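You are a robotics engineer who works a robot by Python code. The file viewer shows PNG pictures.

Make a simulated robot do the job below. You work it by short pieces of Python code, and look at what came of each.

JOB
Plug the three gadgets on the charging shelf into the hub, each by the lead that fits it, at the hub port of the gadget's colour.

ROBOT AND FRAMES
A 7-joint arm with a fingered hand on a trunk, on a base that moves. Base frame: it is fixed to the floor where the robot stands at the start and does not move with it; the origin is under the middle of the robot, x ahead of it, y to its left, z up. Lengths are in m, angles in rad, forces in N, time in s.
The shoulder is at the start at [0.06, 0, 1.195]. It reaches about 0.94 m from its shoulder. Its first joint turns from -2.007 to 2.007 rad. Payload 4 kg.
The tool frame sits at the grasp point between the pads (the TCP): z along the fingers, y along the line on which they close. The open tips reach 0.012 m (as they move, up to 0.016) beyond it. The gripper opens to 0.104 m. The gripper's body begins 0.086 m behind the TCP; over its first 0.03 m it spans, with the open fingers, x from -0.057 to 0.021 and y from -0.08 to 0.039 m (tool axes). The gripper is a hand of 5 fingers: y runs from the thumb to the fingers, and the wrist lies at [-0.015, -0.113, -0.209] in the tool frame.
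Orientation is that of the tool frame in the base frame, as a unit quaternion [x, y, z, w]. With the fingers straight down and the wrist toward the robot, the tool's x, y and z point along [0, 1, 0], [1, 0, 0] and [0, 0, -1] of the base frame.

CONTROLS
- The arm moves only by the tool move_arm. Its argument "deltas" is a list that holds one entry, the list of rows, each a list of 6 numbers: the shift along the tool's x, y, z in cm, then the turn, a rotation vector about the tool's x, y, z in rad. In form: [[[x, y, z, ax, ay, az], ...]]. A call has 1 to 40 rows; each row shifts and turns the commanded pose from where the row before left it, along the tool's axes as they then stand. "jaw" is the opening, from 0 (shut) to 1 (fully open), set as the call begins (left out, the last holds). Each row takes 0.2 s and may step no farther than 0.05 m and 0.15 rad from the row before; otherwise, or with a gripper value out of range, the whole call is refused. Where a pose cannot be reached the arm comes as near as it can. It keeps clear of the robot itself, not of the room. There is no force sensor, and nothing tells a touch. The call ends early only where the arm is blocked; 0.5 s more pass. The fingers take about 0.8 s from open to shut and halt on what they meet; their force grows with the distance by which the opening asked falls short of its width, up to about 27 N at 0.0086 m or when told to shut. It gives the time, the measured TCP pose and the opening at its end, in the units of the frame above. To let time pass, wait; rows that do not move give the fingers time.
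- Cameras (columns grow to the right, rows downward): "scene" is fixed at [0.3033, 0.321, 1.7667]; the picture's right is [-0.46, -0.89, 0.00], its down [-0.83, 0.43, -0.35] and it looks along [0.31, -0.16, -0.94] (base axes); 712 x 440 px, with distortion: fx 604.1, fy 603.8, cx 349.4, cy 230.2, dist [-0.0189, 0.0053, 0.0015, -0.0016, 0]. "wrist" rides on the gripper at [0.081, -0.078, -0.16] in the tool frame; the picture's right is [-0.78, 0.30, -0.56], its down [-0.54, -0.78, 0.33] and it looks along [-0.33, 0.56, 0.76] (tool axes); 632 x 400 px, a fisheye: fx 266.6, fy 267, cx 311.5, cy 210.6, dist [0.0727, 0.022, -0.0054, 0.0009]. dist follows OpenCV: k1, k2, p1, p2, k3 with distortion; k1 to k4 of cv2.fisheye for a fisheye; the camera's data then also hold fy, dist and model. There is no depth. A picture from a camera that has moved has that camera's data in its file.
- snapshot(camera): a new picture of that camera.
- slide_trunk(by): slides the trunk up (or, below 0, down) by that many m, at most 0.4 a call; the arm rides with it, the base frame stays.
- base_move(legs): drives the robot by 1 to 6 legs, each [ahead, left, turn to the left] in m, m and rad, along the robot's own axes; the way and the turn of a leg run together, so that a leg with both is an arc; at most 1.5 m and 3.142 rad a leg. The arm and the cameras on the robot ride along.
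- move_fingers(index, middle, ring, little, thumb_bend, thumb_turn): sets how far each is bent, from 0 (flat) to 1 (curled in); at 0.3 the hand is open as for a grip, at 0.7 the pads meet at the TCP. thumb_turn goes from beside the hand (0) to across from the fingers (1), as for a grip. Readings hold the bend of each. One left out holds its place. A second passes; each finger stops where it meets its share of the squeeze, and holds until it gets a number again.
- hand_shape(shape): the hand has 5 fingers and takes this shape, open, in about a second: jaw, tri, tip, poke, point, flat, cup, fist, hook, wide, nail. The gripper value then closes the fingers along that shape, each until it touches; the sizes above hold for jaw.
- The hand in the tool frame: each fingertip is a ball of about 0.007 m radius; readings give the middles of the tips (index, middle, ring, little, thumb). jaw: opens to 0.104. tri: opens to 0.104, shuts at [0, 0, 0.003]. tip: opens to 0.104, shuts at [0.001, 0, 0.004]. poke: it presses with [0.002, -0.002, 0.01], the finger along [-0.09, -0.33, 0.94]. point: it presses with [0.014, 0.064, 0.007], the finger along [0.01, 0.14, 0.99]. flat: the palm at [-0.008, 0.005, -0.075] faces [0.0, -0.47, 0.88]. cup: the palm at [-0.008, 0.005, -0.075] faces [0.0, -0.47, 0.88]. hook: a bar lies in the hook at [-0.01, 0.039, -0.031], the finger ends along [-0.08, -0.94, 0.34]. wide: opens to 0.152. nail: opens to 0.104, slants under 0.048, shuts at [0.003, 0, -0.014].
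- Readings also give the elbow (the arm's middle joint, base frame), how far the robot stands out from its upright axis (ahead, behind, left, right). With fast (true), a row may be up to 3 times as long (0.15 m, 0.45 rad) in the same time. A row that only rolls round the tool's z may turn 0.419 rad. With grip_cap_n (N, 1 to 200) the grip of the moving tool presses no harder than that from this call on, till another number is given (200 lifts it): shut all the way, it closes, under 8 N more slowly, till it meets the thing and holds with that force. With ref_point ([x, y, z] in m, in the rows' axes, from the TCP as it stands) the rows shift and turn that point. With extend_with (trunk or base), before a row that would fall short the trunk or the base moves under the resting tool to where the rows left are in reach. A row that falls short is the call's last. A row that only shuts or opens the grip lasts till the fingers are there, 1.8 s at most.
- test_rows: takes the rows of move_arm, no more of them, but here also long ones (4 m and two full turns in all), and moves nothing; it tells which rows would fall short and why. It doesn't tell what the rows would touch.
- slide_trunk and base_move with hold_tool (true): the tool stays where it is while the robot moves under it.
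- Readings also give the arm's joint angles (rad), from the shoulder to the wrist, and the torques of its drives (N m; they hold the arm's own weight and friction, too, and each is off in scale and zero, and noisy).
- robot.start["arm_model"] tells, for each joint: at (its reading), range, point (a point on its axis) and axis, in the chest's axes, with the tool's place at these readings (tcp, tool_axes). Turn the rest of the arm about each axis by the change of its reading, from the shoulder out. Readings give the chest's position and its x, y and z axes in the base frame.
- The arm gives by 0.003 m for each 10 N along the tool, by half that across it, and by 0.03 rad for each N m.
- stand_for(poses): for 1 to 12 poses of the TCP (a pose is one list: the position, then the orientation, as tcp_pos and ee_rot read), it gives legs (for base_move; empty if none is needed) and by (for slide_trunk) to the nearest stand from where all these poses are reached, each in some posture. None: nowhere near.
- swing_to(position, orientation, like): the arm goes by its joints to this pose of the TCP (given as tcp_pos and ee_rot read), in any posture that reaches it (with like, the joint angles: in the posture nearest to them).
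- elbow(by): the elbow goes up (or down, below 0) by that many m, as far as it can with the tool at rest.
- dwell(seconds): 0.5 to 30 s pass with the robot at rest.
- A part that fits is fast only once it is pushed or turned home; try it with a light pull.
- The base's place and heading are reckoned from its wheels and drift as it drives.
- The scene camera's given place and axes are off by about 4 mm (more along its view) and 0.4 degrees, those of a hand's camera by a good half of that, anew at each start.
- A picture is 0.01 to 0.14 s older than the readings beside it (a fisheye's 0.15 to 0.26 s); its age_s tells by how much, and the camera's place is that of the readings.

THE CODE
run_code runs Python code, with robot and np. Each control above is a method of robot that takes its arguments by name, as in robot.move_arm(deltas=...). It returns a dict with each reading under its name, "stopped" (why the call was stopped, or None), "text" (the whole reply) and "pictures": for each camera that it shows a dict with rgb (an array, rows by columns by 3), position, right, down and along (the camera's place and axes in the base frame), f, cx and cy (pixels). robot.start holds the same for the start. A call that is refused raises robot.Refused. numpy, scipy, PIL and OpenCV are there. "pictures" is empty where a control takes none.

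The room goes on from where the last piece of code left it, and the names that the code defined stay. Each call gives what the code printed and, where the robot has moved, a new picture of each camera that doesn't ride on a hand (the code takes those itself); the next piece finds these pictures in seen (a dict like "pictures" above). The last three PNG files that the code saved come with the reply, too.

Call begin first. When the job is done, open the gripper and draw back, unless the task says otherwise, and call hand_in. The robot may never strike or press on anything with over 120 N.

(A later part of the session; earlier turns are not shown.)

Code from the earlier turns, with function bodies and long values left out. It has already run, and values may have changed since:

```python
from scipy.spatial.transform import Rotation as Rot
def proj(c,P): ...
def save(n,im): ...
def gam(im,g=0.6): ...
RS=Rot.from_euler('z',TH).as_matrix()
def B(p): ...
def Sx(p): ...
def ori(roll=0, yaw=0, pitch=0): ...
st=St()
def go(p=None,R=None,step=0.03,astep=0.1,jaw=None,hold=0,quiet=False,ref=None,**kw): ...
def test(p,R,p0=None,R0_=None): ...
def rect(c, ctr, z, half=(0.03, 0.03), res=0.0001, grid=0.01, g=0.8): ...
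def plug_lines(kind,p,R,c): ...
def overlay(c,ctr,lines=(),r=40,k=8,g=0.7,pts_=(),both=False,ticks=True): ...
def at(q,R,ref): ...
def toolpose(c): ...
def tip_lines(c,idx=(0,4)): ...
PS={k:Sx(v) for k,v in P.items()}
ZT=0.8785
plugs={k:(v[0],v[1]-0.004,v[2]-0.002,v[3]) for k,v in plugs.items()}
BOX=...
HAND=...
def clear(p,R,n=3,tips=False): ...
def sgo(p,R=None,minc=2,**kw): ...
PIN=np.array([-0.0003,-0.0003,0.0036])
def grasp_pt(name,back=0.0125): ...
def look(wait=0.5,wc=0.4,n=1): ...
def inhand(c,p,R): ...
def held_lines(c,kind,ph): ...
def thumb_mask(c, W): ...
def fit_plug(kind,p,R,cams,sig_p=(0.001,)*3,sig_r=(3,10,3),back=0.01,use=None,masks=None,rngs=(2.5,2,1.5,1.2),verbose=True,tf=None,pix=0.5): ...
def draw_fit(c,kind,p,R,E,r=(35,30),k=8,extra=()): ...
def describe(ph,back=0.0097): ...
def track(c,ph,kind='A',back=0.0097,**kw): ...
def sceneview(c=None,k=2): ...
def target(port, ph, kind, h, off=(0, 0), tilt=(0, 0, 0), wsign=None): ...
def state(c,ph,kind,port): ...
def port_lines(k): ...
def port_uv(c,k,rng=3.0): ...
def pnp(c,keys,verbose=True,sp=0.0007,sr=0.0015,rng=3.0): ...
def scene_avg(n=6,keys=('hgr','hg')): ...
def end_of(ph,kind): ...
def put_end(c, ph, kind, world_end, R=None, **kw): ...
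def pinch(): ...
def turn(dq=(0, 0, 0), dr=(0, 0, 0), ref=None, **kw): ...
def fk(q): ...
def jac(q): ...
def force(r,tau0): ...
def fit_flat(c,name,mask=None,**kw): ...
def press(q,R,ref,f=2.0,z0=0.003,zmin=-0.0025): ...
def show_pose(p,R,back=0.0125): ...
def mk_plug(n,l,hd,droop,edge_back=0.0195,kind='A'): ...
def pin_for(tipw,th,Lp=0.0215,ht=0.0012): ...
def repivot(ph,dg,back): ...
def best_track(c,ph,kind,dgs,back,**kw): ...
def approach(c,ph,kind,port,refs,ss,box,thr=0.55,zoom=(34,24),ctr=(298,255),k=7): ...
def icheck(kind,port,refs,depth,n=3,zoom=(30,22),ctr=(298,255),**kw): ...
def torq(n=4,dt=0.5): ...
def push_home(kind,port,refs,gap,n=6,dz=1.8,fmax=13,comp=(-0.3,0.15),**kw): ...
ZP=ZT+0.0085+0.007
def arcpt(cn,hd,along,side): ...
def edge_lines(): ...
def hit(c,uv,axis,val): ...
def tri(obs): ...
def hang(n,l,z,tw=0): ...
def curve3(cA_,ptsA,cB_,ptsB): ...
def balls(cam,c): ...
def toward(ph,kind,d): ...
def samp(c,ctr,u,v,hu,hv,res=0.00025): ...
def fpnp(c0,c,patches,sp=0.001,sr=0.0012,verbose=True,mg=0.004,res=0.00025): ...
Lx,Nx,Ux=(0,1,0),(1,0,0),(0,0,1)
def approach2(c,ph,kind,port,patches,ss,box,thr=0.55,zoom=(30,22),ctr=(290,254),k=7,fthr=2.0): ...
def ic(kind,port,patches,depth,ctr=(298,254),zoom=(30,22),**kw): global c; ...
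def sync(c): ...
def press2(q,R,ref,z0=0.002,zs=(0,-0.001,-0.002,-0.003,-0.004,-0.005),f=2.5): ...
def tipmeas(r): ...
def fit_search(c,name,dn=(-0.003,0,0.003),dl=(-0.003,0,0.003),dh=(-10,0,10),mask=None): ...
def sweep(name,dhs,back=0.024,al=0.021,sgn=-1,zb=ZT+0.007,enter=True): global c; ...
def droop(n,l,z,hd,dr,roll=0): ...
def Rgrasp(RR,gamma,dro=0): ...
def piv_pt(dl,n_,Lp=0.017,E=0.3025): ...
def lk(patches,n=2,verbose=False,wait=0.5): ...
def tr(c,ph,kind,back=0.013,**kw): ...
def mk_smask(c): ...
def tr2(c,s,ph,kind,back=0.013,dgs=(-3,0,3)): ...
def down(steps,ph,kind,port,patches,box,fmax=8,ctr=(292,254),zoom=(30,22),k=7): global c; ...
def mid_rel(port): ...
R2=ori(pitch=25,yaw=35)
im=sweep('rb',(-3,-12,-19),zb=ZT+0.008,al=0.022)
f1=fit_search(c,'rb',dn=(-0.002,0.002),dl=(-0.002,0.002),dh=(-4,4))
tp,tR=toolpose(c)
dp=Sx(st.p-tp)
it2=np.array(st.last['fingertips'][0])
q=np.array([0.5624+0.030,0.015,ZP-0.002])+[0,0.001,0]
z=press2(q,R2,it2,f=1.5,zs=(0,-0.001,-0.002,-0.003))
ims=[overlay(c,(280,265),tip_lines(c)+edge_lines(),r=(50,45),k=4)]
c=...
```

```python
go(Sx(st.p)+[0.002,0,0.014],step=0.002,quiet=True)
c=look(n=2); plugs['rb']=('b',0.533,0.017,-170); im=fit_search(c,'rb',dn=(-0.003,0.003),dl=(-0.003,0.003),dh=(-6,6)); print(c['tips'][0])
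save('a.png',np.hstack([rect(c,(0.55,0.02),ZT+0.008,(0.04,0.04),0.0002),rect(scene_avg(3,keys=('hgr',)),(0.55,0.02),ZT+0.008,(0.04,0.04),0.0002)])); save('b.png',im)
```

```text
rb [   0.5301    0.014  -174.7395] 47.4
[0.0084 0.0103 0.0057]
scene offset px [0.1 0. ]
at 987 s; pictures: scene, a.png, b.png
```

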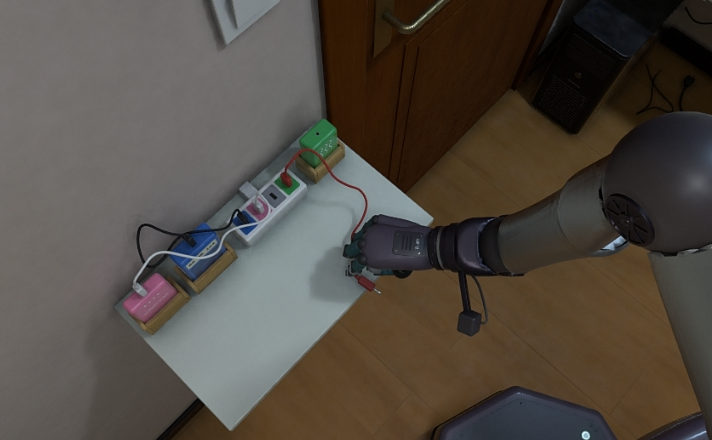

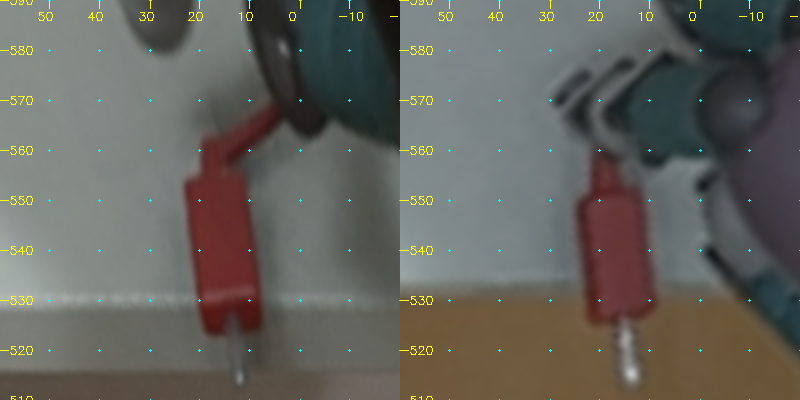

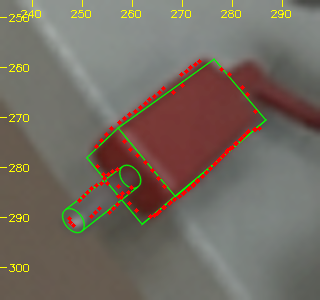

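```python
it2=np.array(st.last['fingertips'][0])
q=grasp_pt('rb',0.0305); q[2]=ZP-0.002; q[1]+=0.0015; print(q)
go(at(q+[0,0,0.006],R2,it2),R2,step=0.004,quiet=True)
r=go(at(q+[0,0,-0.0007],R2,it2),R2,step=0.002,quiet=True); print(tipmeas(r)); ims=[]
for dn in (0.010,0.019):
    r=go(at(q+[-dn,0,-0.0007],R2,it2),R2,step=0.002,quiet=True); print(tipmeas(r),r['fingertips'][0])
    c=look(n=2); ims.append(overlay(c,(280,260),tip_lines(c)+edge_lines(),r=(45,45),k=4))
plugs['rb']=('b',0.512,0.013,-175); f=fit_search(c,'rb',dn=(-0.002,0.002),dl=(-0.002,0.002),dh=(-4,4))
save('a.png',np.hstack(ims)); save('b.png',f)
```

```text
[0.5605 0.0183 0.892 ]
[0.5597 0.0171 0.8907]
[0.5512 0.0197 0.891 ] [0.0093, 0.0105, 0.0059]
[0.5425 0.0184 0.8906] [0.0093, 0.0105, 0.0059]
rb [   0.5122    0.012  -175.3942] 23.2
at 994 s; pictures: scene, a.png, b.png
```

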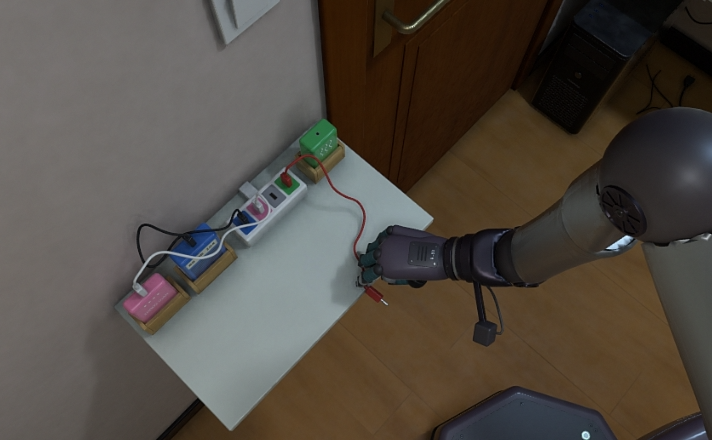

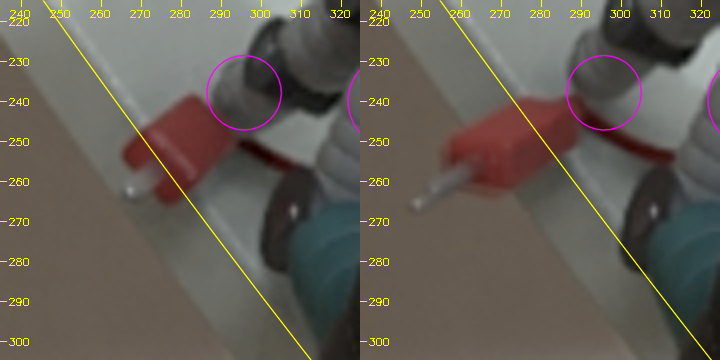

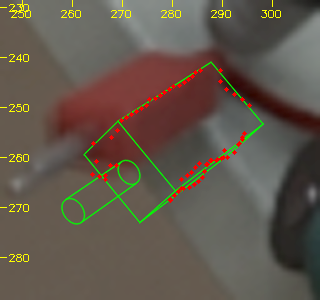

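```python
ims=[]
for dz in (0.002,0.003,0.01):
    go(Sx(st.p)+[0,0,dz],step=0.001 if dz<0.005 else 0.003,quiet=True); c=look(n=2); ims.append(overlay(c,(270,265),tip_lines(c)+edge_lines(),r=(45,45),k=4))
cA=c; save('a.png',np.hstack(ims))
s=scene_avg(4,keys=('hgr',)); save('b.png',overlay(s,B([0.53,0.015,0.88]),edge_lines(),r=(36,36),k=9))
```

```text
scene offset px [0.1 0. ]
at 999 s; pictures: scene, a.png, b.png
```

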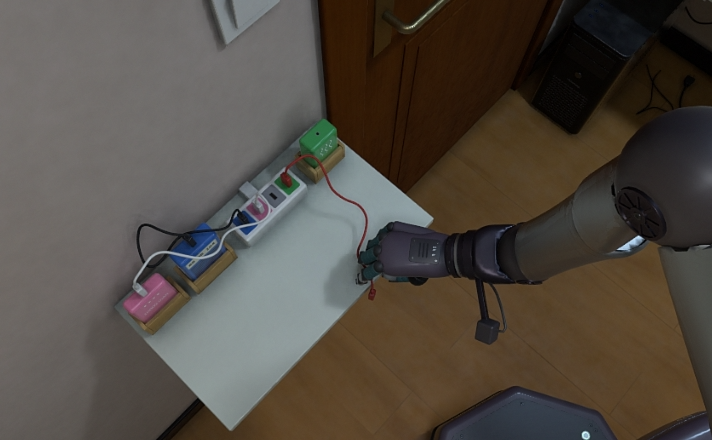

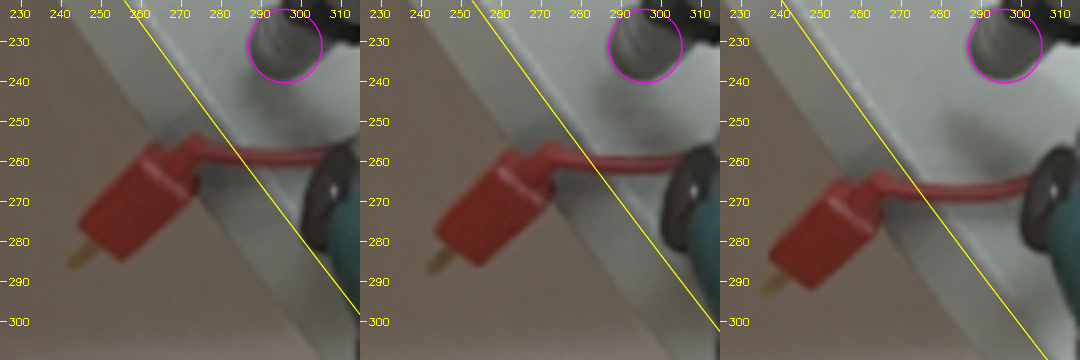

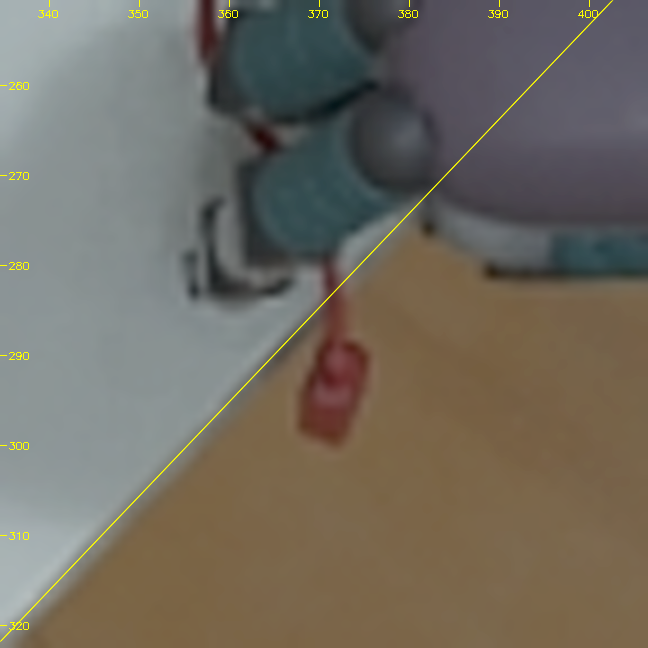

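```python
def oriy(yaw,roll,pitch=2): return RS@Rot.from_euler('z',yaw,degrees=True).as_matrix()@RS.T@ori(roll=roll,pitch=pitch)
j=tri([(cA,(265,265)),(s,(372.2,290.5))]); print(j)
go(Sx(st.p)+[-0.02,0,0.035],step=0.008,quiet=True)
st.last=robot.hand_shape(shape='tip')
R5=oriy(70,-35); zt=RS.T@R5[:,2]; pg=np.array([j[0][0],j[0][1],j[0][2]-0.022]); print(pg,test(at(pg-0.07*zt,R5,PIN),R5))
sgo(at(pg-0.075*zt,R5,PIN),R5,step=0.012,jaw=0.3,quiet=True)
sgo(at(pg-0.035*zt,R5,PIN),R5,step=0.008)
c=look(n=3); cB=c; s=scene_avg(4,keys=('hgr',))
save('a.png',np.hstack([overlay(cc,B(pg),edge_lines(),r=(36,36),k=8) for cc in (cA,cB)])); save('b.png',overlay(s,B(pg),edge_lines(),r=(24,24),k=12))
```

```text
(array([0.5252, 0.0174, 0.8801]), [array([-0.2, -0.1]), array([ 0.1, -0.1])])
[0.5252 0.0174 0.8581] every row is in reach
fingertips at the last pose, as now bent (base frame): [[0.45, 0.246, 0.918], [0.429, 0.183, 0.961], [0.437, 0.179, 0.977], [0.442, 0.178, 0.989], [0.448, 0.129, 0.914]]
tcp [0.5034 0.0238 0.8879] err mm [-0.5 -0.6 -1.6] rot err [-0.34 -0.04  0.01] open 0.0313 q [-0.443, 0.909, -0.222, 2.157, -0.754, -0.929, -0.6] 
scene offset px [0.1 0. ]
at 1007 s; pictures: scene, a.png, b.png
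```

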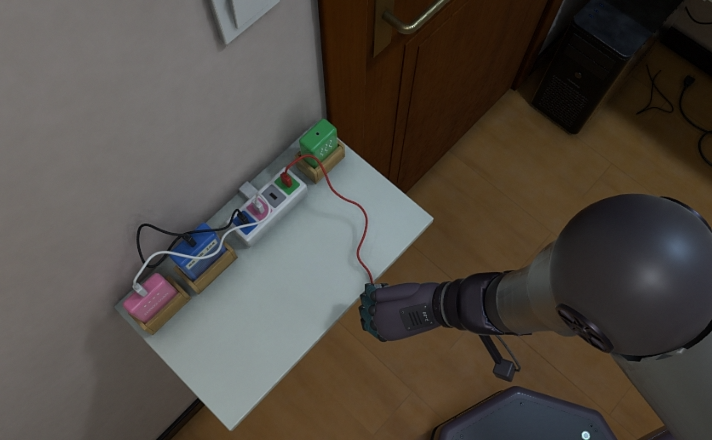

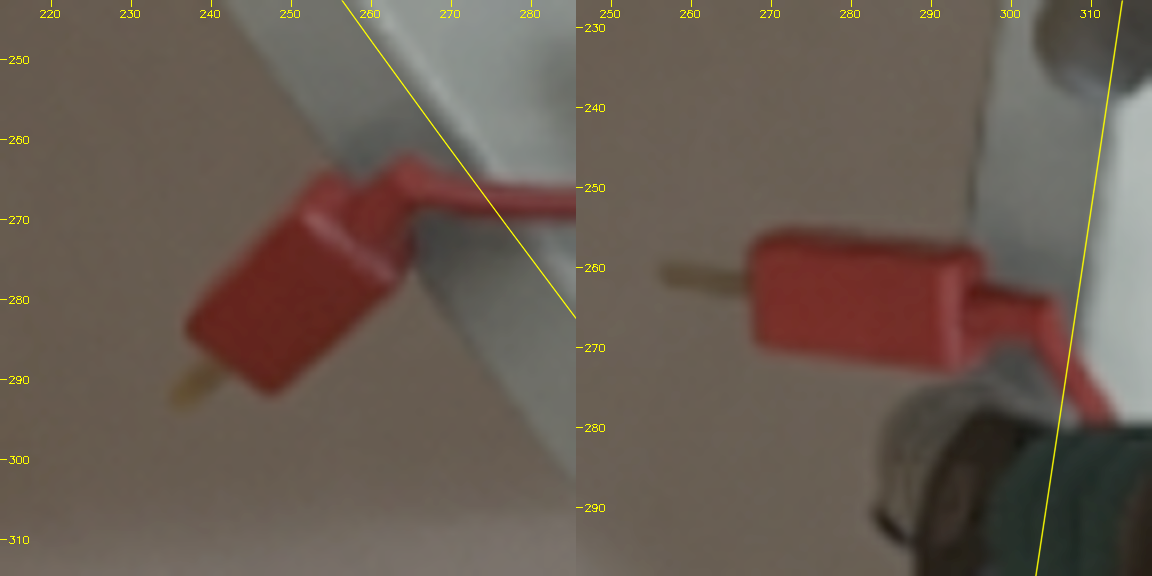

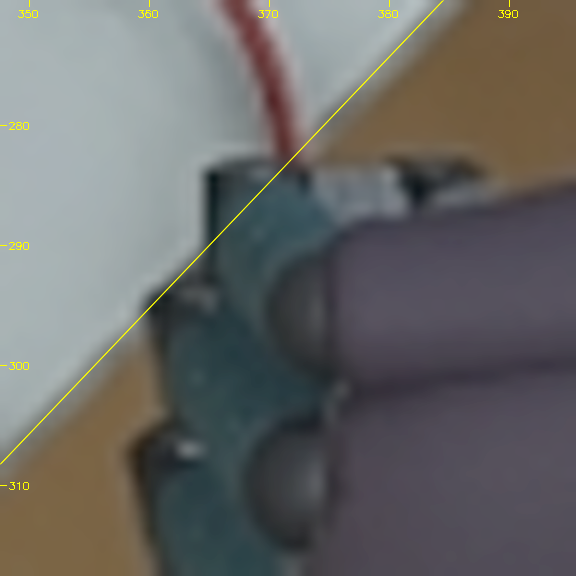

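```python
e1=tri([(cA,(236,292.5)),(cB,(256.5,260.7))]); e2=tri([(cA,(265,265)),(cB,(304,266))]); print(e1,e2)
best=None; a=e1[0]-e2[0]; print(np.linalg.norm(a)); a/=np.linalg.norm(a); fr=e1[0]-0.013*a
for tw in (60,80,100,120,140):
    (pp,RR),E=fit_plug('b',*hang(*fr,tw),[cA,cB],sig_p=(0.003,0.003,0.003),sig_r=(12,5,5),rngs=(3,2.5,2,1.5),masks=[None,thumb_mask],verbose=False)
    sc_=sum(e[4]*np.exp(-((proj(cc,pp+RR@e[1])-e[2])@e[3])**2/0.5) for cc,EE in zip((cA,cB),E) for e in EE); Rr=RS.T@RR
    print(tw,round(sc_,1),Sx(pp),np.round(Rr[:,0],3),'twist',np.degrees(np.arctan2(-Rr[1,1],-Rr[0,1])))
    if best is None or sc_>best[0]: best=(sc_,pp,RR,E)
sc_,pp,RR,E=best
save('a.png',np.hstack([draw_fit(cc,'b',pp,RR,EE) for cc,EE in zip((cA,cB),E)]))
```

```text
(array([0.5269, 0.0173, 0.8309]), [array([0.1, 0.3]), array([ 0.1, -0.3])]) (array([0.5275, 0.0177, 0.878 ]), [array([0. , 0.1]), array([ 0. , -0.1])])
0.047095668419171656
60 91.8 [0.5275 0.0173 0.8439] [-0.046 -0.01  -0.999] twist 53.62267217169684
80 90.8 [0.5243 0.0167 0.8466] [-0.014  0.005 -1.   ] twist 99.27540226523121
100 118.2 [0.5255 0.0171 0.8457] [-0.02  -0.008 -1.   ] twist 111.25913507586681
120 120.6 [0.5258 0.0172 0.8454] [-0.022 -0.008 -1.   ] twist 112.64522008105193
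140 120.6 [0.5259 0.0172 0.8453] [-0.022 -0.008 -1.   ] twist 113.85048818054507
at 1007 s; pictures: a.png
```

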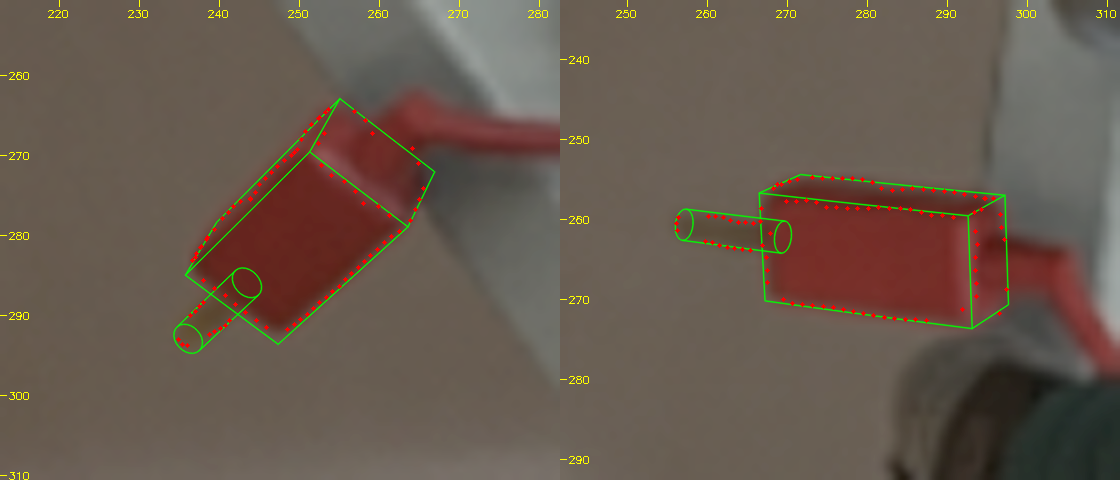

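```python
def clear2(pg,R_,half=0.0175):
    H={'tt':((0,-half,0.003),0.0078),'it':((0,half,0.004),0.007),'tmid':((0,-half-0.0065,-0.005),0.009),'tip_':((0,-half-0.0135,-0.014),0.009),'tprox':((0.002,-0.038,-0.032),0.0105),'idip':((0.002,0.03,-0.007),0.008),'mdip':HAND['mdip'],'rdip':HAND['rdip']}
    p=at(pg,R_,PIN); b=BOX['shelf']; lo=np.array([0.533,b[2],0.8595]); hi=np.array(b[1::2]); out=[]
    for k,(q_,r_) in H.items():
        w=p+RS.T@R_@np.array(q_); out.append((round(float(np.linalg.norm(np.maximum(0,np.maximum(lo-w,w-hi)))-r_)*1000,1),k))
    return sorted(out)[:3]
for yw in (90,97,104,113):
    for ro in (-35,-45):
        for zz in (0.8555,0.8525): print(yw,ro,zz,clear2(np.array([0.5255,0.0172,zz]),oriy(yw,ro)))
```

```text
90 -35 0.8555 [(1.4, 'tt'), (1.5, 'it'), (3.7, 'tmid')]
90 -35 0.8525 [(3.1, 'tt'), (3.2, 'it'), (3.7, 'tmid')]
90 -45 0.8555 [(1.4, 'it'), (1.4, 'tt'), (4.8, 'tmid')]
90 -45 0.8525 [(3.1, 'it'), (3.2, 'tt'), (4.9, 'tmid')]
97 -35 0.8555 [(-0.4, 'tt'), (0.7, 'tmid'), (3.4, 'it')]
97 -35 0.8525 [(0.8, 'tmid'), (1.6, 'tt'), (4.9, 'it')]
97 -45 0.8555 [(-0.3, 'tt'), (1.8, 'tmid'), (3.4, 'it')]
97 -45 0.8525 [(1.7, 'tt'), (2.0, 'tmid'), (4.8, 'it')]
104 -35 0.8555 [(-2.3, 'tmid'), (-2.0, 'tt'), (1.0, 'tip_')]
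104 -35 0.8525 [(-2.2, 'tmid'), (0.5, 'tt'), (1.0, 'tip_')]
104 -45 0.8555 [(-1.9, 'tt'), (-1.2, 'tmid'), (3.3, 'tip_')]
104 -45 0.8525 [(-0.9, 'tmid'), (0.6, 'tt'), (3.3, 'tip_')]
113 -35 0.8555 [(-6.1, 'tmid'), (-4.2, 'tip_'), (-3.3, 'tt')]
113 -35 0.8525 [(-5.9, 'tmid'), (-4.2, 'tip_'), (-0.4, 'tt')]
113 -45 0.8555 [(-5.0, 'tmid'), (-3.2, 'tt'), (-2.0, 'tip_')]
113 -45 0.8525 [(-4.6, 'tmid'), (-2.0, 'tip_'), (-0.3, 'tt')]
at 1007 s; pictures: none, as the robot has not moved
```

```python
tp,tR=toolpose(cB); dp=Sx(cB['cmd'][0]-tp); print(dp)
R5=oriy(90,-38); ti=np.array(st.last['fingertips'][0]); print(ti)
pn_=np.array([0.505,0.0195,0.8635])
sgo(at(pn_+[-0.01,0,0.02]+dp,R5,ti),R5,step=0.006,astep=0.06,quiet=True)
r=go(at(pn_+dp,R5,ti),R5,step=0.004,quiet=True); tau0=r['joint torques']
c=look(n=2); tp,tR=toolpose(c); print(Sx(tp+tR@ti)); dp=Sx(st.p-tp); ims=[overlay(c,(300,240),tip_lines(c)+edge_lines(),r=(40,36),k=5)]
r=go(at(np.array([0.5178,0.0195,0.8635])+dp,R5,ti),R5,step=0.002,quiet=True); print(force(r,tau0)[0])
c=look(n=2); ims.append(overlay(c,(300,240),tip_lines(c)+edge_lines(),r=(40,36),k=5))
r=go(at(np.array([0.505,0.0195,0.8635])+dp,R5,ti),R5,step=0.002,quiet=True)
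r=go(at(np.array([0.508,0.0172,0.868])+dp,R5,PIN),R5,step=0.004,quiet=True,jaw=0.25)
c=look(n=3,wait=1.0); cC=c; ims.append(overlay(c,(290,255),tip_lines(c)+edge_lines(),r=(40,36),k=5)); save('a.png',np.hstack(ims))
best=None
for tw in (90,100,113):
    (p1,R1),E=fit_plug('b',*hang(*Sx(pp),tw),[c],sig_p=(0.002,0.002,0.0007),sig_r=(12,4,4),rngs=(3,2.5,2,1.5),masks=[thumb_mask],verbose=False)
    sc_=sum(e[4]*np.exp(-((proj(c,p1+R1@e[1])-e[2])@e[3])**2/0.5) for e in E[0]); Rr=RS.T@R1
    print(tw,round(sc_,1),Sx(p1),np.round(Rr[:,0],3),'twist',np.degrees(np.arctan2(-Rr[1,1],-Rr[0,1])))
    if best is None or sc_>best[0]: best=(sc_,p1,R1,E)
_,p1,R1,E=best; save('b.png',draw_fit(c,'b',p1,R1,E[0]))
```

```text
[0.0003 0.0001 0.0008]
[-0.0001  0.0219  0.0048]
[0.5058 0.0196 0.8643]
[-0.2 -0.1  0.8]
90 48.0 [0.5256 0.0169 0.8463] [-0.034 -0.022 -0.999] twist 83.4688806845285
100 46.2 [0.5256 0.0169 0.8463] [-0.03  -0.021 -0.999] twist 87.5921499108526
113 42.4 [0.5255 0.017  0.8462] [-0.022 -0.036 -0.999] twist 106.37814441524962
at 1017 s; pictures: scene, a.png, b.png
```

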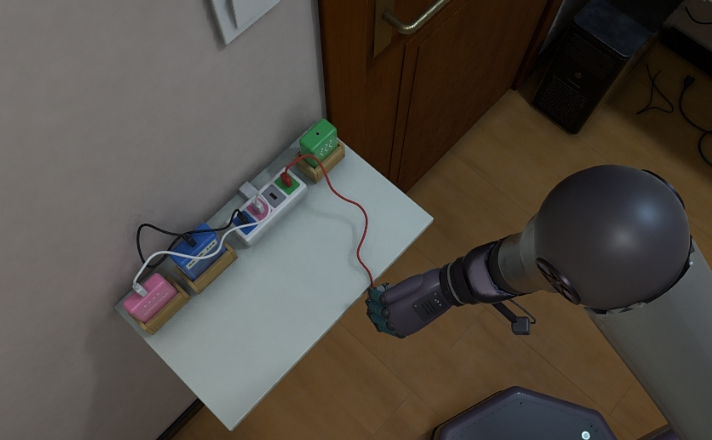

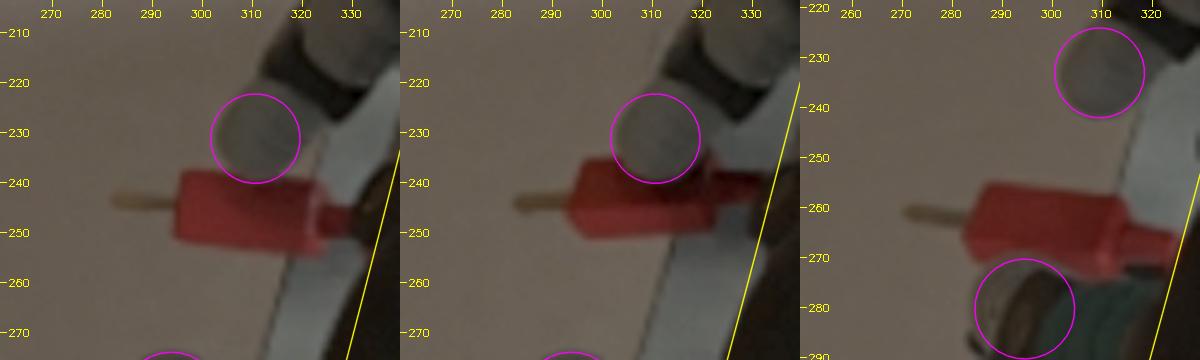

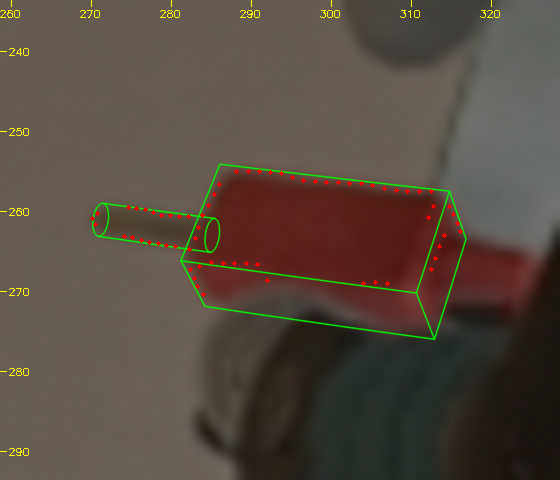

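```python
tp,tR=toolpose(cC); dp=Sx(cC['cmd'][0]-tp); R5=oriy(88,-35,pitch=2); zt=RS.T@R5[:,2]
pg=np.array([0.5252,0.0172,0.8575]); print(clear2(pg,R5))
r=go(at(pg+dp-0.008*zt,R5,PIN),R5,step=0.003,quiet=True); tau0=r['joint torques']
r=go(at(pg+dp,R5,PIN),R5,step=0.002,quiet=True); print(force(r,tau0)[0])
c=look(n=3); tp,tR=toolpose(c); print([Sx(tp+tR@t) for t in c['tips'][[0,4]]])
(p2,R2_),E=fit_plug('b',p1,R1,[c],sig_p=(0.001,0.001,0.0007),sig_r=(6,3,3),rngs=(3,2.5,2,1.5),masks=[thumb_mask]); print(Sx(p2)); ph=inhand(c,p2,R2_); describe(ph,0.0115)
save('a.png',overlay(c,(295,258),plug_lines('b',p2,R2_,c)+edge_lines()+tip_lines(c),r=(42,42),k=7,both=True))
```

```text
[(0.4, 'it'), (1.5, 'tt'), (4.8, 'tmid')]
[-1.5 -0.6  1.7]
[array([0.526 , 0.0378, 0.856 ]), array([ 0.5239, -0.0028,  0.857 ])]
fit shift mm [ 0.61 -0.05  0.28] rot deg [ 0.2 -0.9  0.9] sd [0.39 0.37 0.58 4.2  1.59 1.11] n [73] cost 6.0
[0.5251 0.0168 0.8458]
gamma 38.0  lean y -3.8  width axis [ 0.027  -0.994  -0.1057] pinch [-1.1 -0.6  3.6]
at 1021 s; pictures: scene, a.png
```

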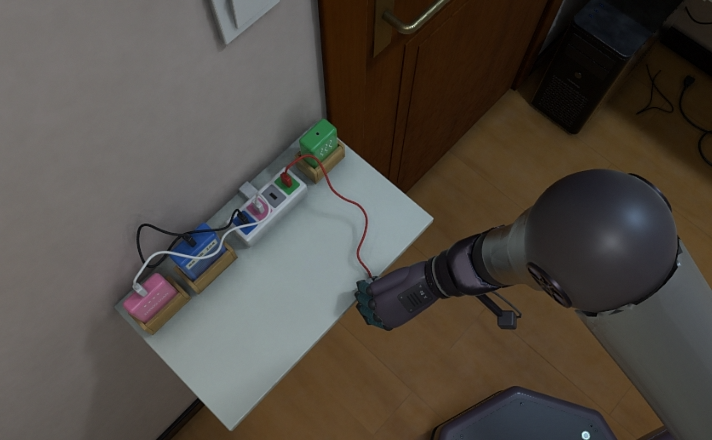

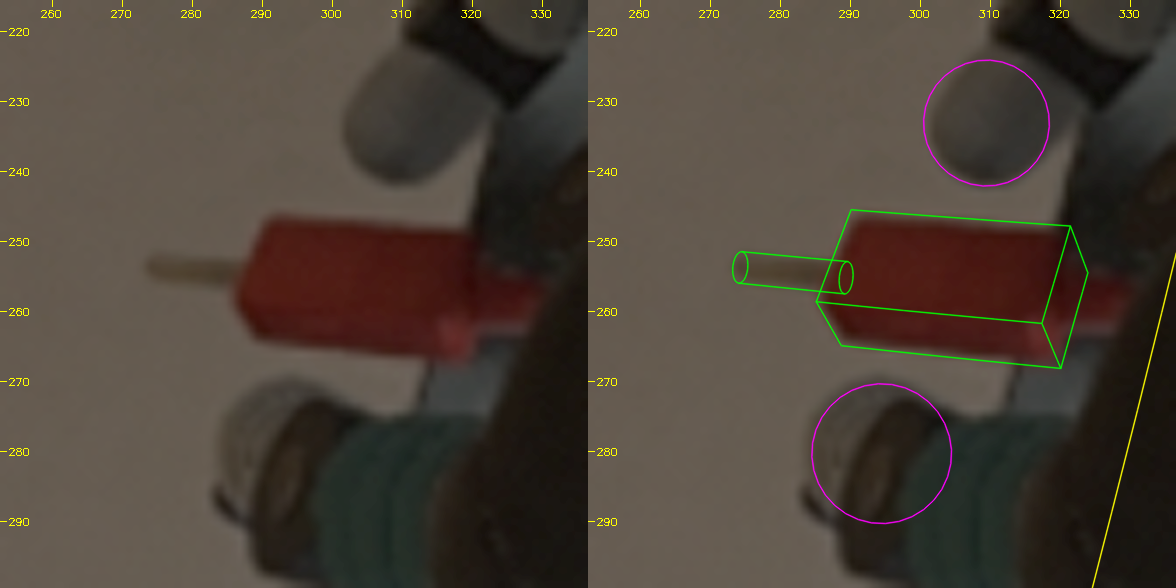

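```python
r=turn((0,0,0.8))
r=turn(jaw=0,grip_cap_n=4,hold=8); print(r['opening'],r['fingertips'][0],r['fingertips'][4],force(r,tau0)[0])
c=look(n=2); ph,im1=track(c,ph,'b',back=0.012,sig_p=(0.001,0.001,0.0007))
r=turn(jaw=0,grip_cap_n=10,hold=3); r=turn((-4,0,0),step=0.002); r=turn((0,0,60),step=0.008); print(r['opening'],r['fingertips'][0],r['fingertips'][4])
c=look(n=3); ph,im2=track(c,ph,'b',back=0.012,sig_p=(0.001,0.001,0.0007))
save('a.png',np.hstack([im1,im2]))
def target_y(port,ph,kind,h,yaw):
    p,R=target(port,ph,kind,h); Y=Rot.from_euler('z',yaw,degrees=True).as_matrix(); R=RS@Y@RS.T@R
    return PS[port]+[0,0,h]-RS.T@R@end_of(ph,kind),R
for yw in (0,30,60,90):
    pT,RT=target_y('gport',ph,'b',0.012,yw); pT0,_=target_y('gport',ph,'b',-0.013,yw); print(yw,clear(pT0,RT,n=4),test(pT,RT)[:60])
```

```text
0.0104 [0.0007, 0.0114, 0.0046] [0.0001, -0.0127, 0.0033] [-1.2 -0.6  1.5]
fit shift mm [ 1.52 -0.62  0.72] rot deg [-0.5 -0.8  2.6] sd [0.38 0.42 0.59 2.38 1.99 1.35] n [72] cost 9.4
gamma 39.0  lean y -6.4  width axis [-0.0079 -0.9907 -0.1361] pinch [ 0.1 -0.   4. ]
0.0104 [0.0007, 0.0114, 0.0046] [0.0018, -0.0122, 0.0014]
fit shift mm [ 0.17 -0.27  0.18] rot deg [ 0.  -0.3 -0.5] sd [0.31 0.42 0.58 2.59 1.71 1.17] n [66] cost 7.7
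gamma 39.3  lean y -5.8  width axis [-0.0017 -0.9915 -0.1299] pinch [0.3 0.2 4.1]
0 [(15.9, 'idip', 'green'), (18.3, 'ipip', 'wall'), (20.6, 'tip_', 'green'), (23.1, 'mpip', 'wall')] every row is in reach
fingertips at the last pose, as now be
30 [(14.3, 'idip', 'green'), (20.5, 'tip_', 'green'), (30.9, 'rpip', 'wall'), (31.4, 'ipip', 'green')] every row is in reach
fingertips at the last pose, as now be
60 [(14.6, 'idip', 'green'), (16.0, 'tip_', 'green'), (32.2, 'ipip', 'green'), (34.5, 'mdip', 'green')] every row is in reach
fingertips at the last pose, as now be
90 [(14.4, 'idip', 'green'), (17.2, 'tip_', 'green'), (30.5, 'ipip', 'green'), (34.5, 'mdip', 'green')] every row is in reach
fingertips at the last pose, as now be
at 1028 s; pictures: scene, a.png
```

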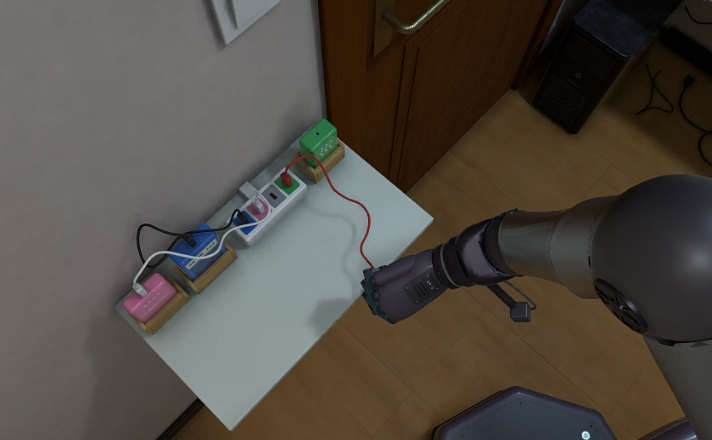

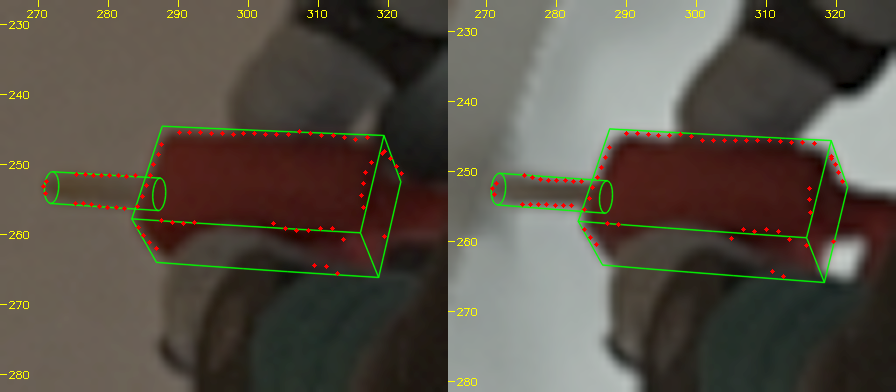

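```python
pT,RT=target_y('gport',ph,'b',0.012,10); ims=[]
Rm=Rot.from_matrix([st.R,RT]).mean().as_matrix()
for p,R_ in (([0.545,0.01,1.0],Rm),([0.60,-0.03,1.07],RT),([0.66,-0.07,1.09],RT),([0.70,-0.085,1.06],RT)):
    sgo(p,R_,step=0.012,astep=0.08,quiet=True); c=look(n=1); ims.append(overlay(c,(260,240),(),r=(120,100),k=2,g=0.6,ticks=False))
save('a.png',np.vstack([np.hstack(ims[:2]),np.hstack(ims[2:])])); save('b.png',sceneview(k=3))
```

```text
at 1039 s; pictures: scene, a.png, b.png
```

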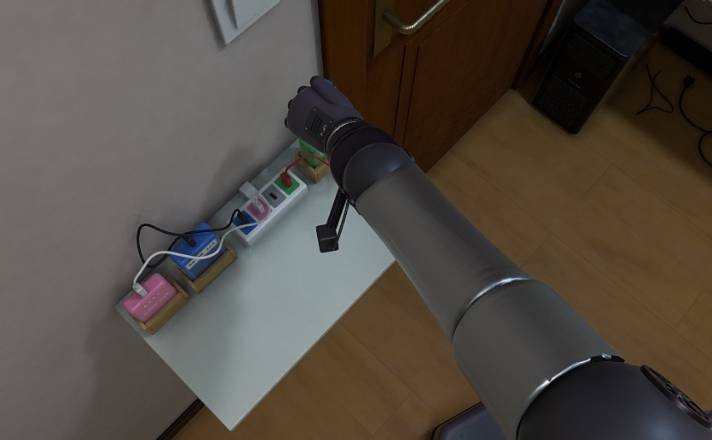

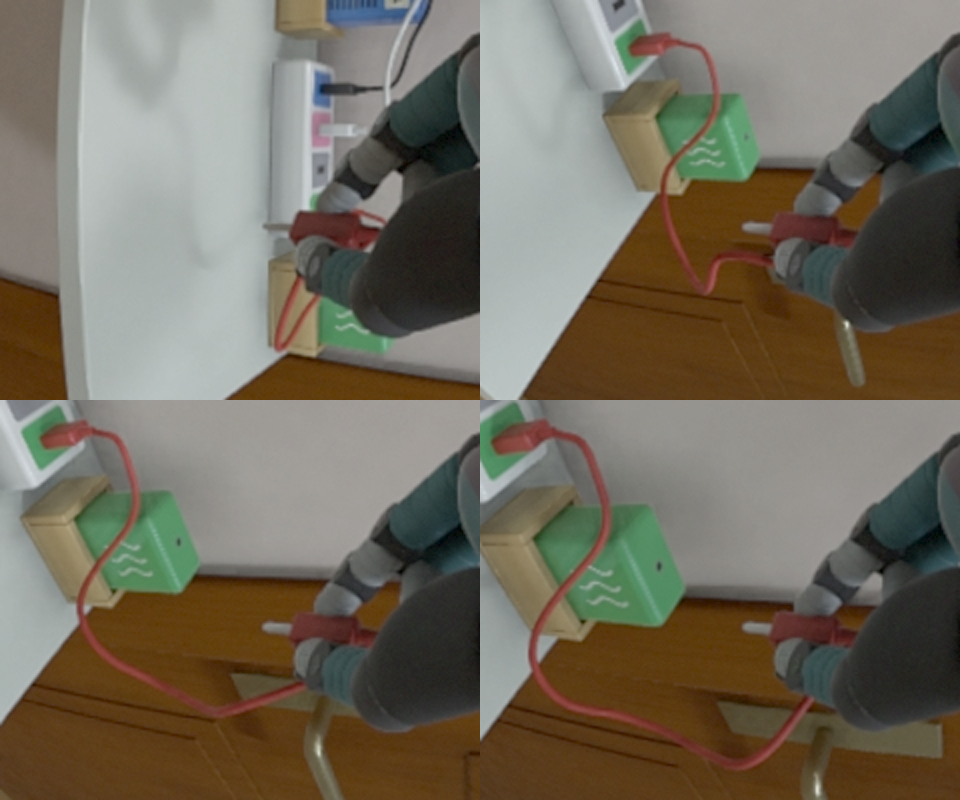

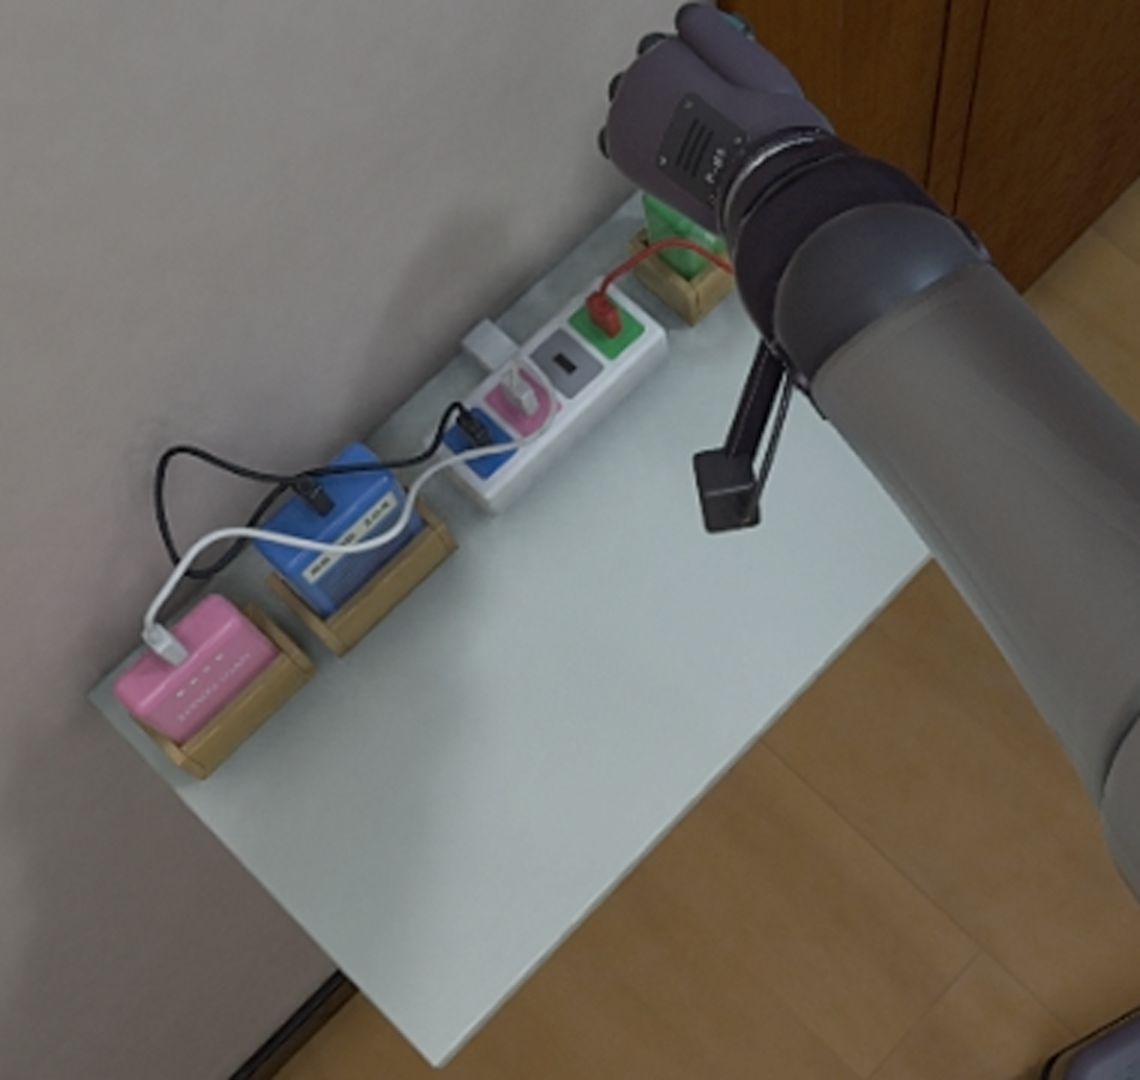

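```python
c=look(n=3); c=pnp(c,['gport','hgr'],sp=0.0015); ph=tr(c,ph,'b',0.012); pT,RT=target_y('gport',ph,'b',0.012,10)
put_end(c,ph,'b',PS['gport']+[-0.003,0,0.025],R=RT,step=0.006,quiet=True)
put_end(c,ph,'b',PS['gport']+[0,0,0.012],R=RT,step=0.004,quiet=True)
r=turn((0,0,-3.5),step=0.002); tau0=r['joint torques']
c=look(n=6,wc=0.3); c=pnp(c,['gport','hgr'],sp=0.0015); ph=tr(c,ph,'b',0.012); state(c,ph,'b','gport'); c0=c
print(r['opening'],r['fingertips'][0],r['fingertips'][4])
save('b.png',overlay(c,(285,252),port_lines('gport')+held_lines(c,'b',ph),r=(40,22),k=8,g=0.6,both=True))
save('c.png',overlay(c,(240,240),port_lines('gport')+port_lines('hgr'),r=(110,80),k=4,g=0.6))
im=np.clip(samp(c0,(0.717,-0.085,0.945),(0,-1,0),(0,0,-1),0.05,0.04,0.0002),0,255).astype(np.uint8); save('a.png',gam(im,0.7))
```

```text
pnp shift mm [ 0.25  0.16 -0.6 ] rot [-0.02  0.01  0.02] res {'gport': [0.1, -0.1], 'hgr': [-0.1, 0.1]}
gamma 39.6  lean y -5.5  width axis [-0.0015 -0.9924 -0.1231] pinch [ 0.2 -0.4  4.1]
pnp shift mm [ 0.55  0.3  -0.7 ] rot [-0.01  0.01  0.01] res {'gport': [0.0, -0.1], 'hgr': [-0.0, 0.0]}
gamma 38.3  lean y -4.1  width axis [ 0.0094 -0.9951 -0.0987] pinch [ 0.1 -0.8  4.1]
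end rel port mm [ 0.41 -1.2   7.6 ] axis tilt n,l deg [ 1.5 -1.2] twist 10.4
0.0061 [0.0008, 0.0095, 0.0033] [0.0003, -0.0128, 0.0029]
at 1044 s; pictures: scene, b.png, c.png, a.png
```

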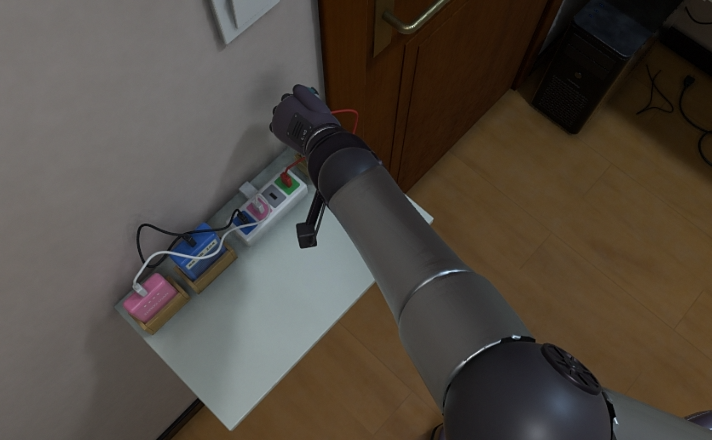

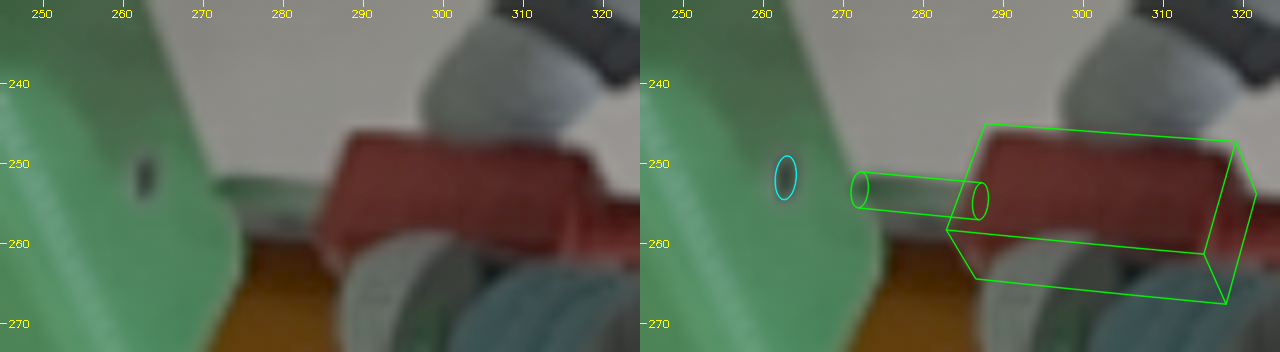

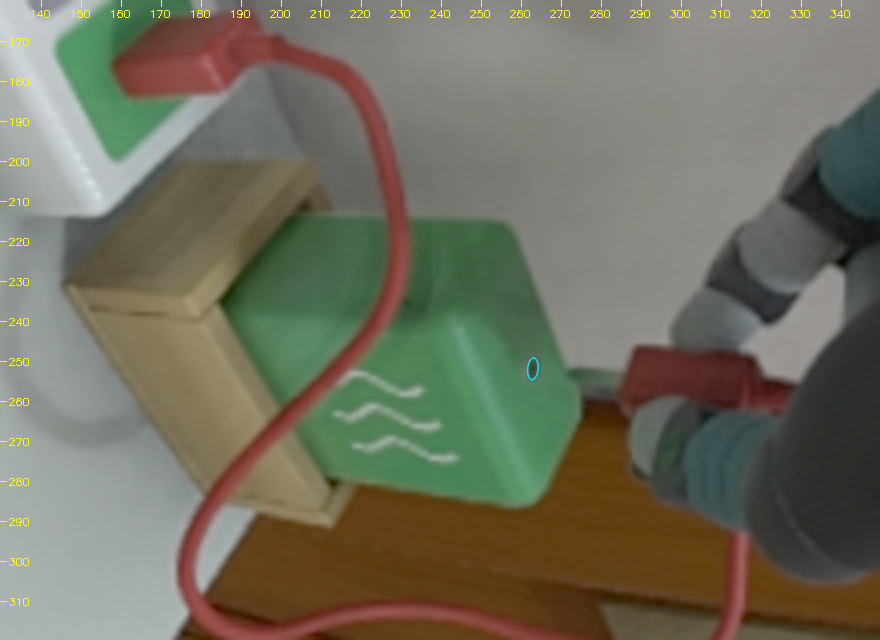

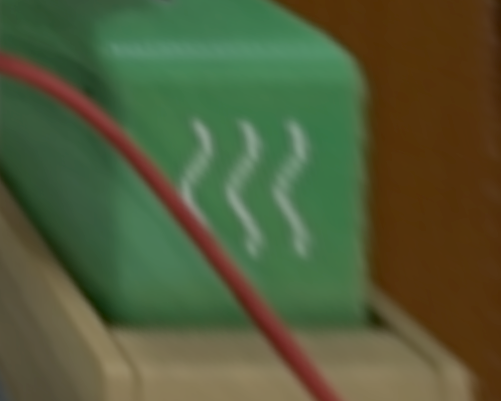

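```python
PGd=[((0.717,-0.091,0.953),Lx,Ux,0.008,0.010),((0.7185,-0.1075,0.970),Lx,Ux,0.007,0.007),((0.7505,-0.0625,0.971),Nx,Ux,0.007,0.007)]
ph0=ph; ph=toward(ph0,'b',0.0015); describe(ph,0.012); e=state(c,ph,'b','gport')
r=turn((-e[0]*1000,-e[1]*1000,-3),(1.0,1.2,0),ref=end_of(ph,'b'))
c=lk(PGd,n=4,verbose=True); print('port px resid',port_uv(c,'gport',1.5)[0]-proj(c,B(PS['gport']))); ph=tr(c,ph,'b',0.012,sig_p=(0.0005,0.0005,0.0002),sig_r=(2,1.5,2)); e=state(c,ph,'b','gport')
r=turn((-e[0]*1000,-e[1]*1000,2-e[2]*1000)); tau0=r['joint torques']
c=lk(PGd,n=4,verbose=True); ph=tr(c,ph,'b',0.012,sig_p=(0.0005,0.0005,0.0002),sig_r=(2,1.5,2)); e=state(c,ph,'b','gport'); print(c['tips'][[0,4]])
save('b.png',overlay(c,(278,253),port_lines('gport')+held_lines(c,'b',ph),r=(18,12),k=18,g=0.6,both=True))
```

```text
gamma 38.3  lean y -4.1  width axis [ 0.0094 -0.9951 -0.0987] pinch [ 0.5 -1.3  2.8]
end rel port mm [-0.49 -0.21  8.26] axis tilt n,l deg [ 1.5 -1.2] twist 10.4
fpnp shift [-0.11  0.14  0.17] res [([-0.1, -0.0], 0.98), ([0.0, 0.0], 1.0), ([0.0, -0.0], 1.0)]
port px resid [0.1 0. ]
gamma 38.1  lean y -3.9  width axis [ 0.0093 -0.9955 -0.0943] pinch [ 0.6 -1.4  2.9]
end rel port mm [0.1  0.56 6.24] axis tilt n,l deg [ 0.9 -0.6] twist 10.6
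fpnp shift [ 0.04 -0.14 -0.03] res [([-0.2, -0.0], 0.98), ([-0.0, -0.1], 1.0), ([0.2, 0.1], 0.99)]
gamma 37.4  lean y -2.9  width axis [ 0.0179 -0.9969 -0.0767] pinch [ 0.5 -1.4  2.8]
end rel port mm [ 1.29 -1.33  1.96] axis tilt n,l deg [ 2. -1.] twist 10.8
[[ 0.0008  0.0095  0.0033]
 [ 0.0003 -0.0128  0.0029]]
at 1047 s; pictures: scene, b.png
```

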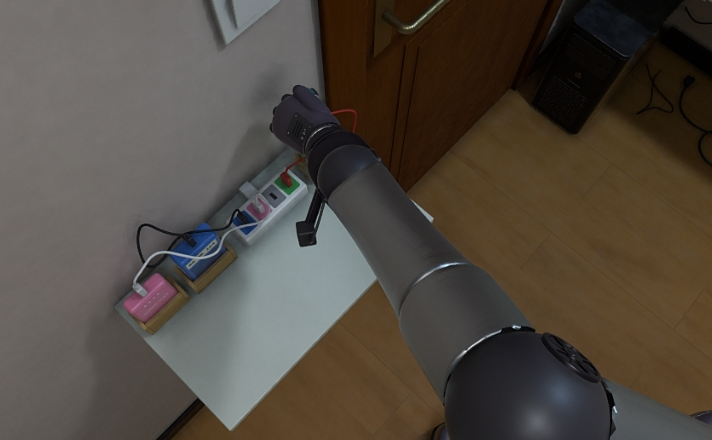

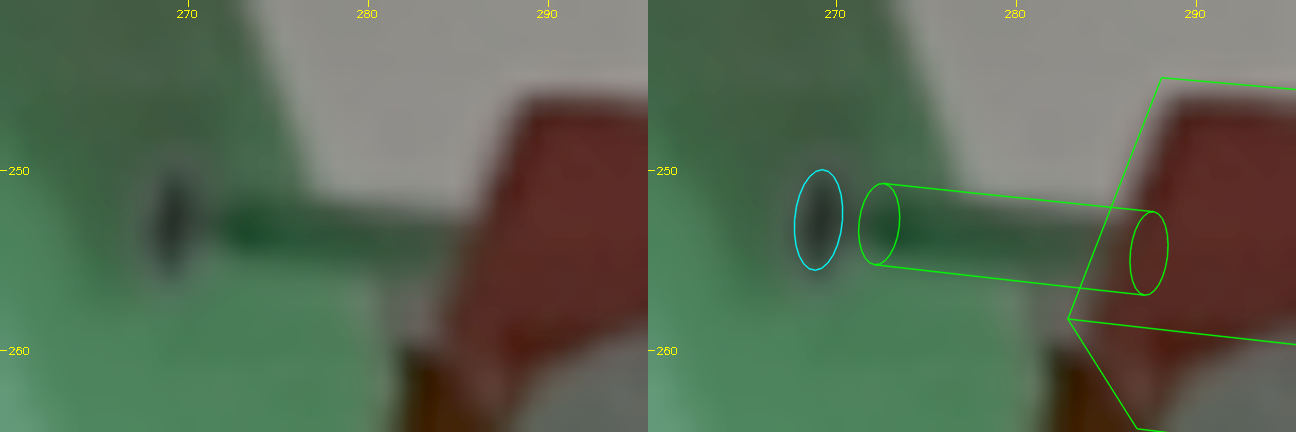

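```python
for i in range(4):
    if np.hypot(e[0],e[1])<0.0004: break
    r=turn((-e[0]*800,-e[1]*800,0)); c=lk(PGd,n=3); ph=tr(c,ph,'b',0.012,sig_p=(0.0005,0.0005,0.0002),sig_r=(2,1,2)); e=state(c,ph,'b','gport')
tau0=r['joint torques']; ims=[]
for i in range(4):
    r=turn((-e[0]*600,-e[1]*600,-1.2)); c=lk(PGd,n=3); e=state(c,ph,'b','gport'); F=force(r,tau0)[0]
    ph_=fit_plug('b',*ph,[c],tf=[toolpose(c)],masks=[thumb_mask],back=0.012,verbose=False,sig_p=(0.001,0.0005,0.0002),sig_r=(2,1,2),use=lambda n:n.startswith('body'))[0]
    print('   F',F,end=' tracked '); state(c,ph_,'b','gport')
    ims.append(overlay(c,(278,253),port_lines('gport'),r=(14,12),k=12,g=0.6))
    if F[2]>2.2: break
save('a.png',np.hstack(ims))
```

```text
gamma 37.2  lean y -4.0  width axis [ 0.003  -0.996  -0.0889] pinch [ 0.4 -1.3  2.7]
end rel port mm [-0.32 -0.04  1.98] axis tilt n,l deg [ 1.  -1.4] twist 11.0
end rel port mm [-0.34  0.03  1.13] axis tilt n,l deg [ 1.1 -1.6] twist 11.0
   F [-0.9  0.3  2. ] tracked end rel port mm [-0.55 -0.15  1.88] axis tilt n,l deg [ 0.6 -2. ] twist 10.9
end rel port mm [ 0.18 -0.01  1.07] axis tilt n,l deg [ 1.1 -1.5] twist 11.0
   F [-2.2  1.3  4.6] tracked end rel port mm [-0.27 -0.22  1.97] axis tilt n,l deg [ 0.1 -2. ] twist 11.3
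at 1051 s; pictures: scene, a.png
```

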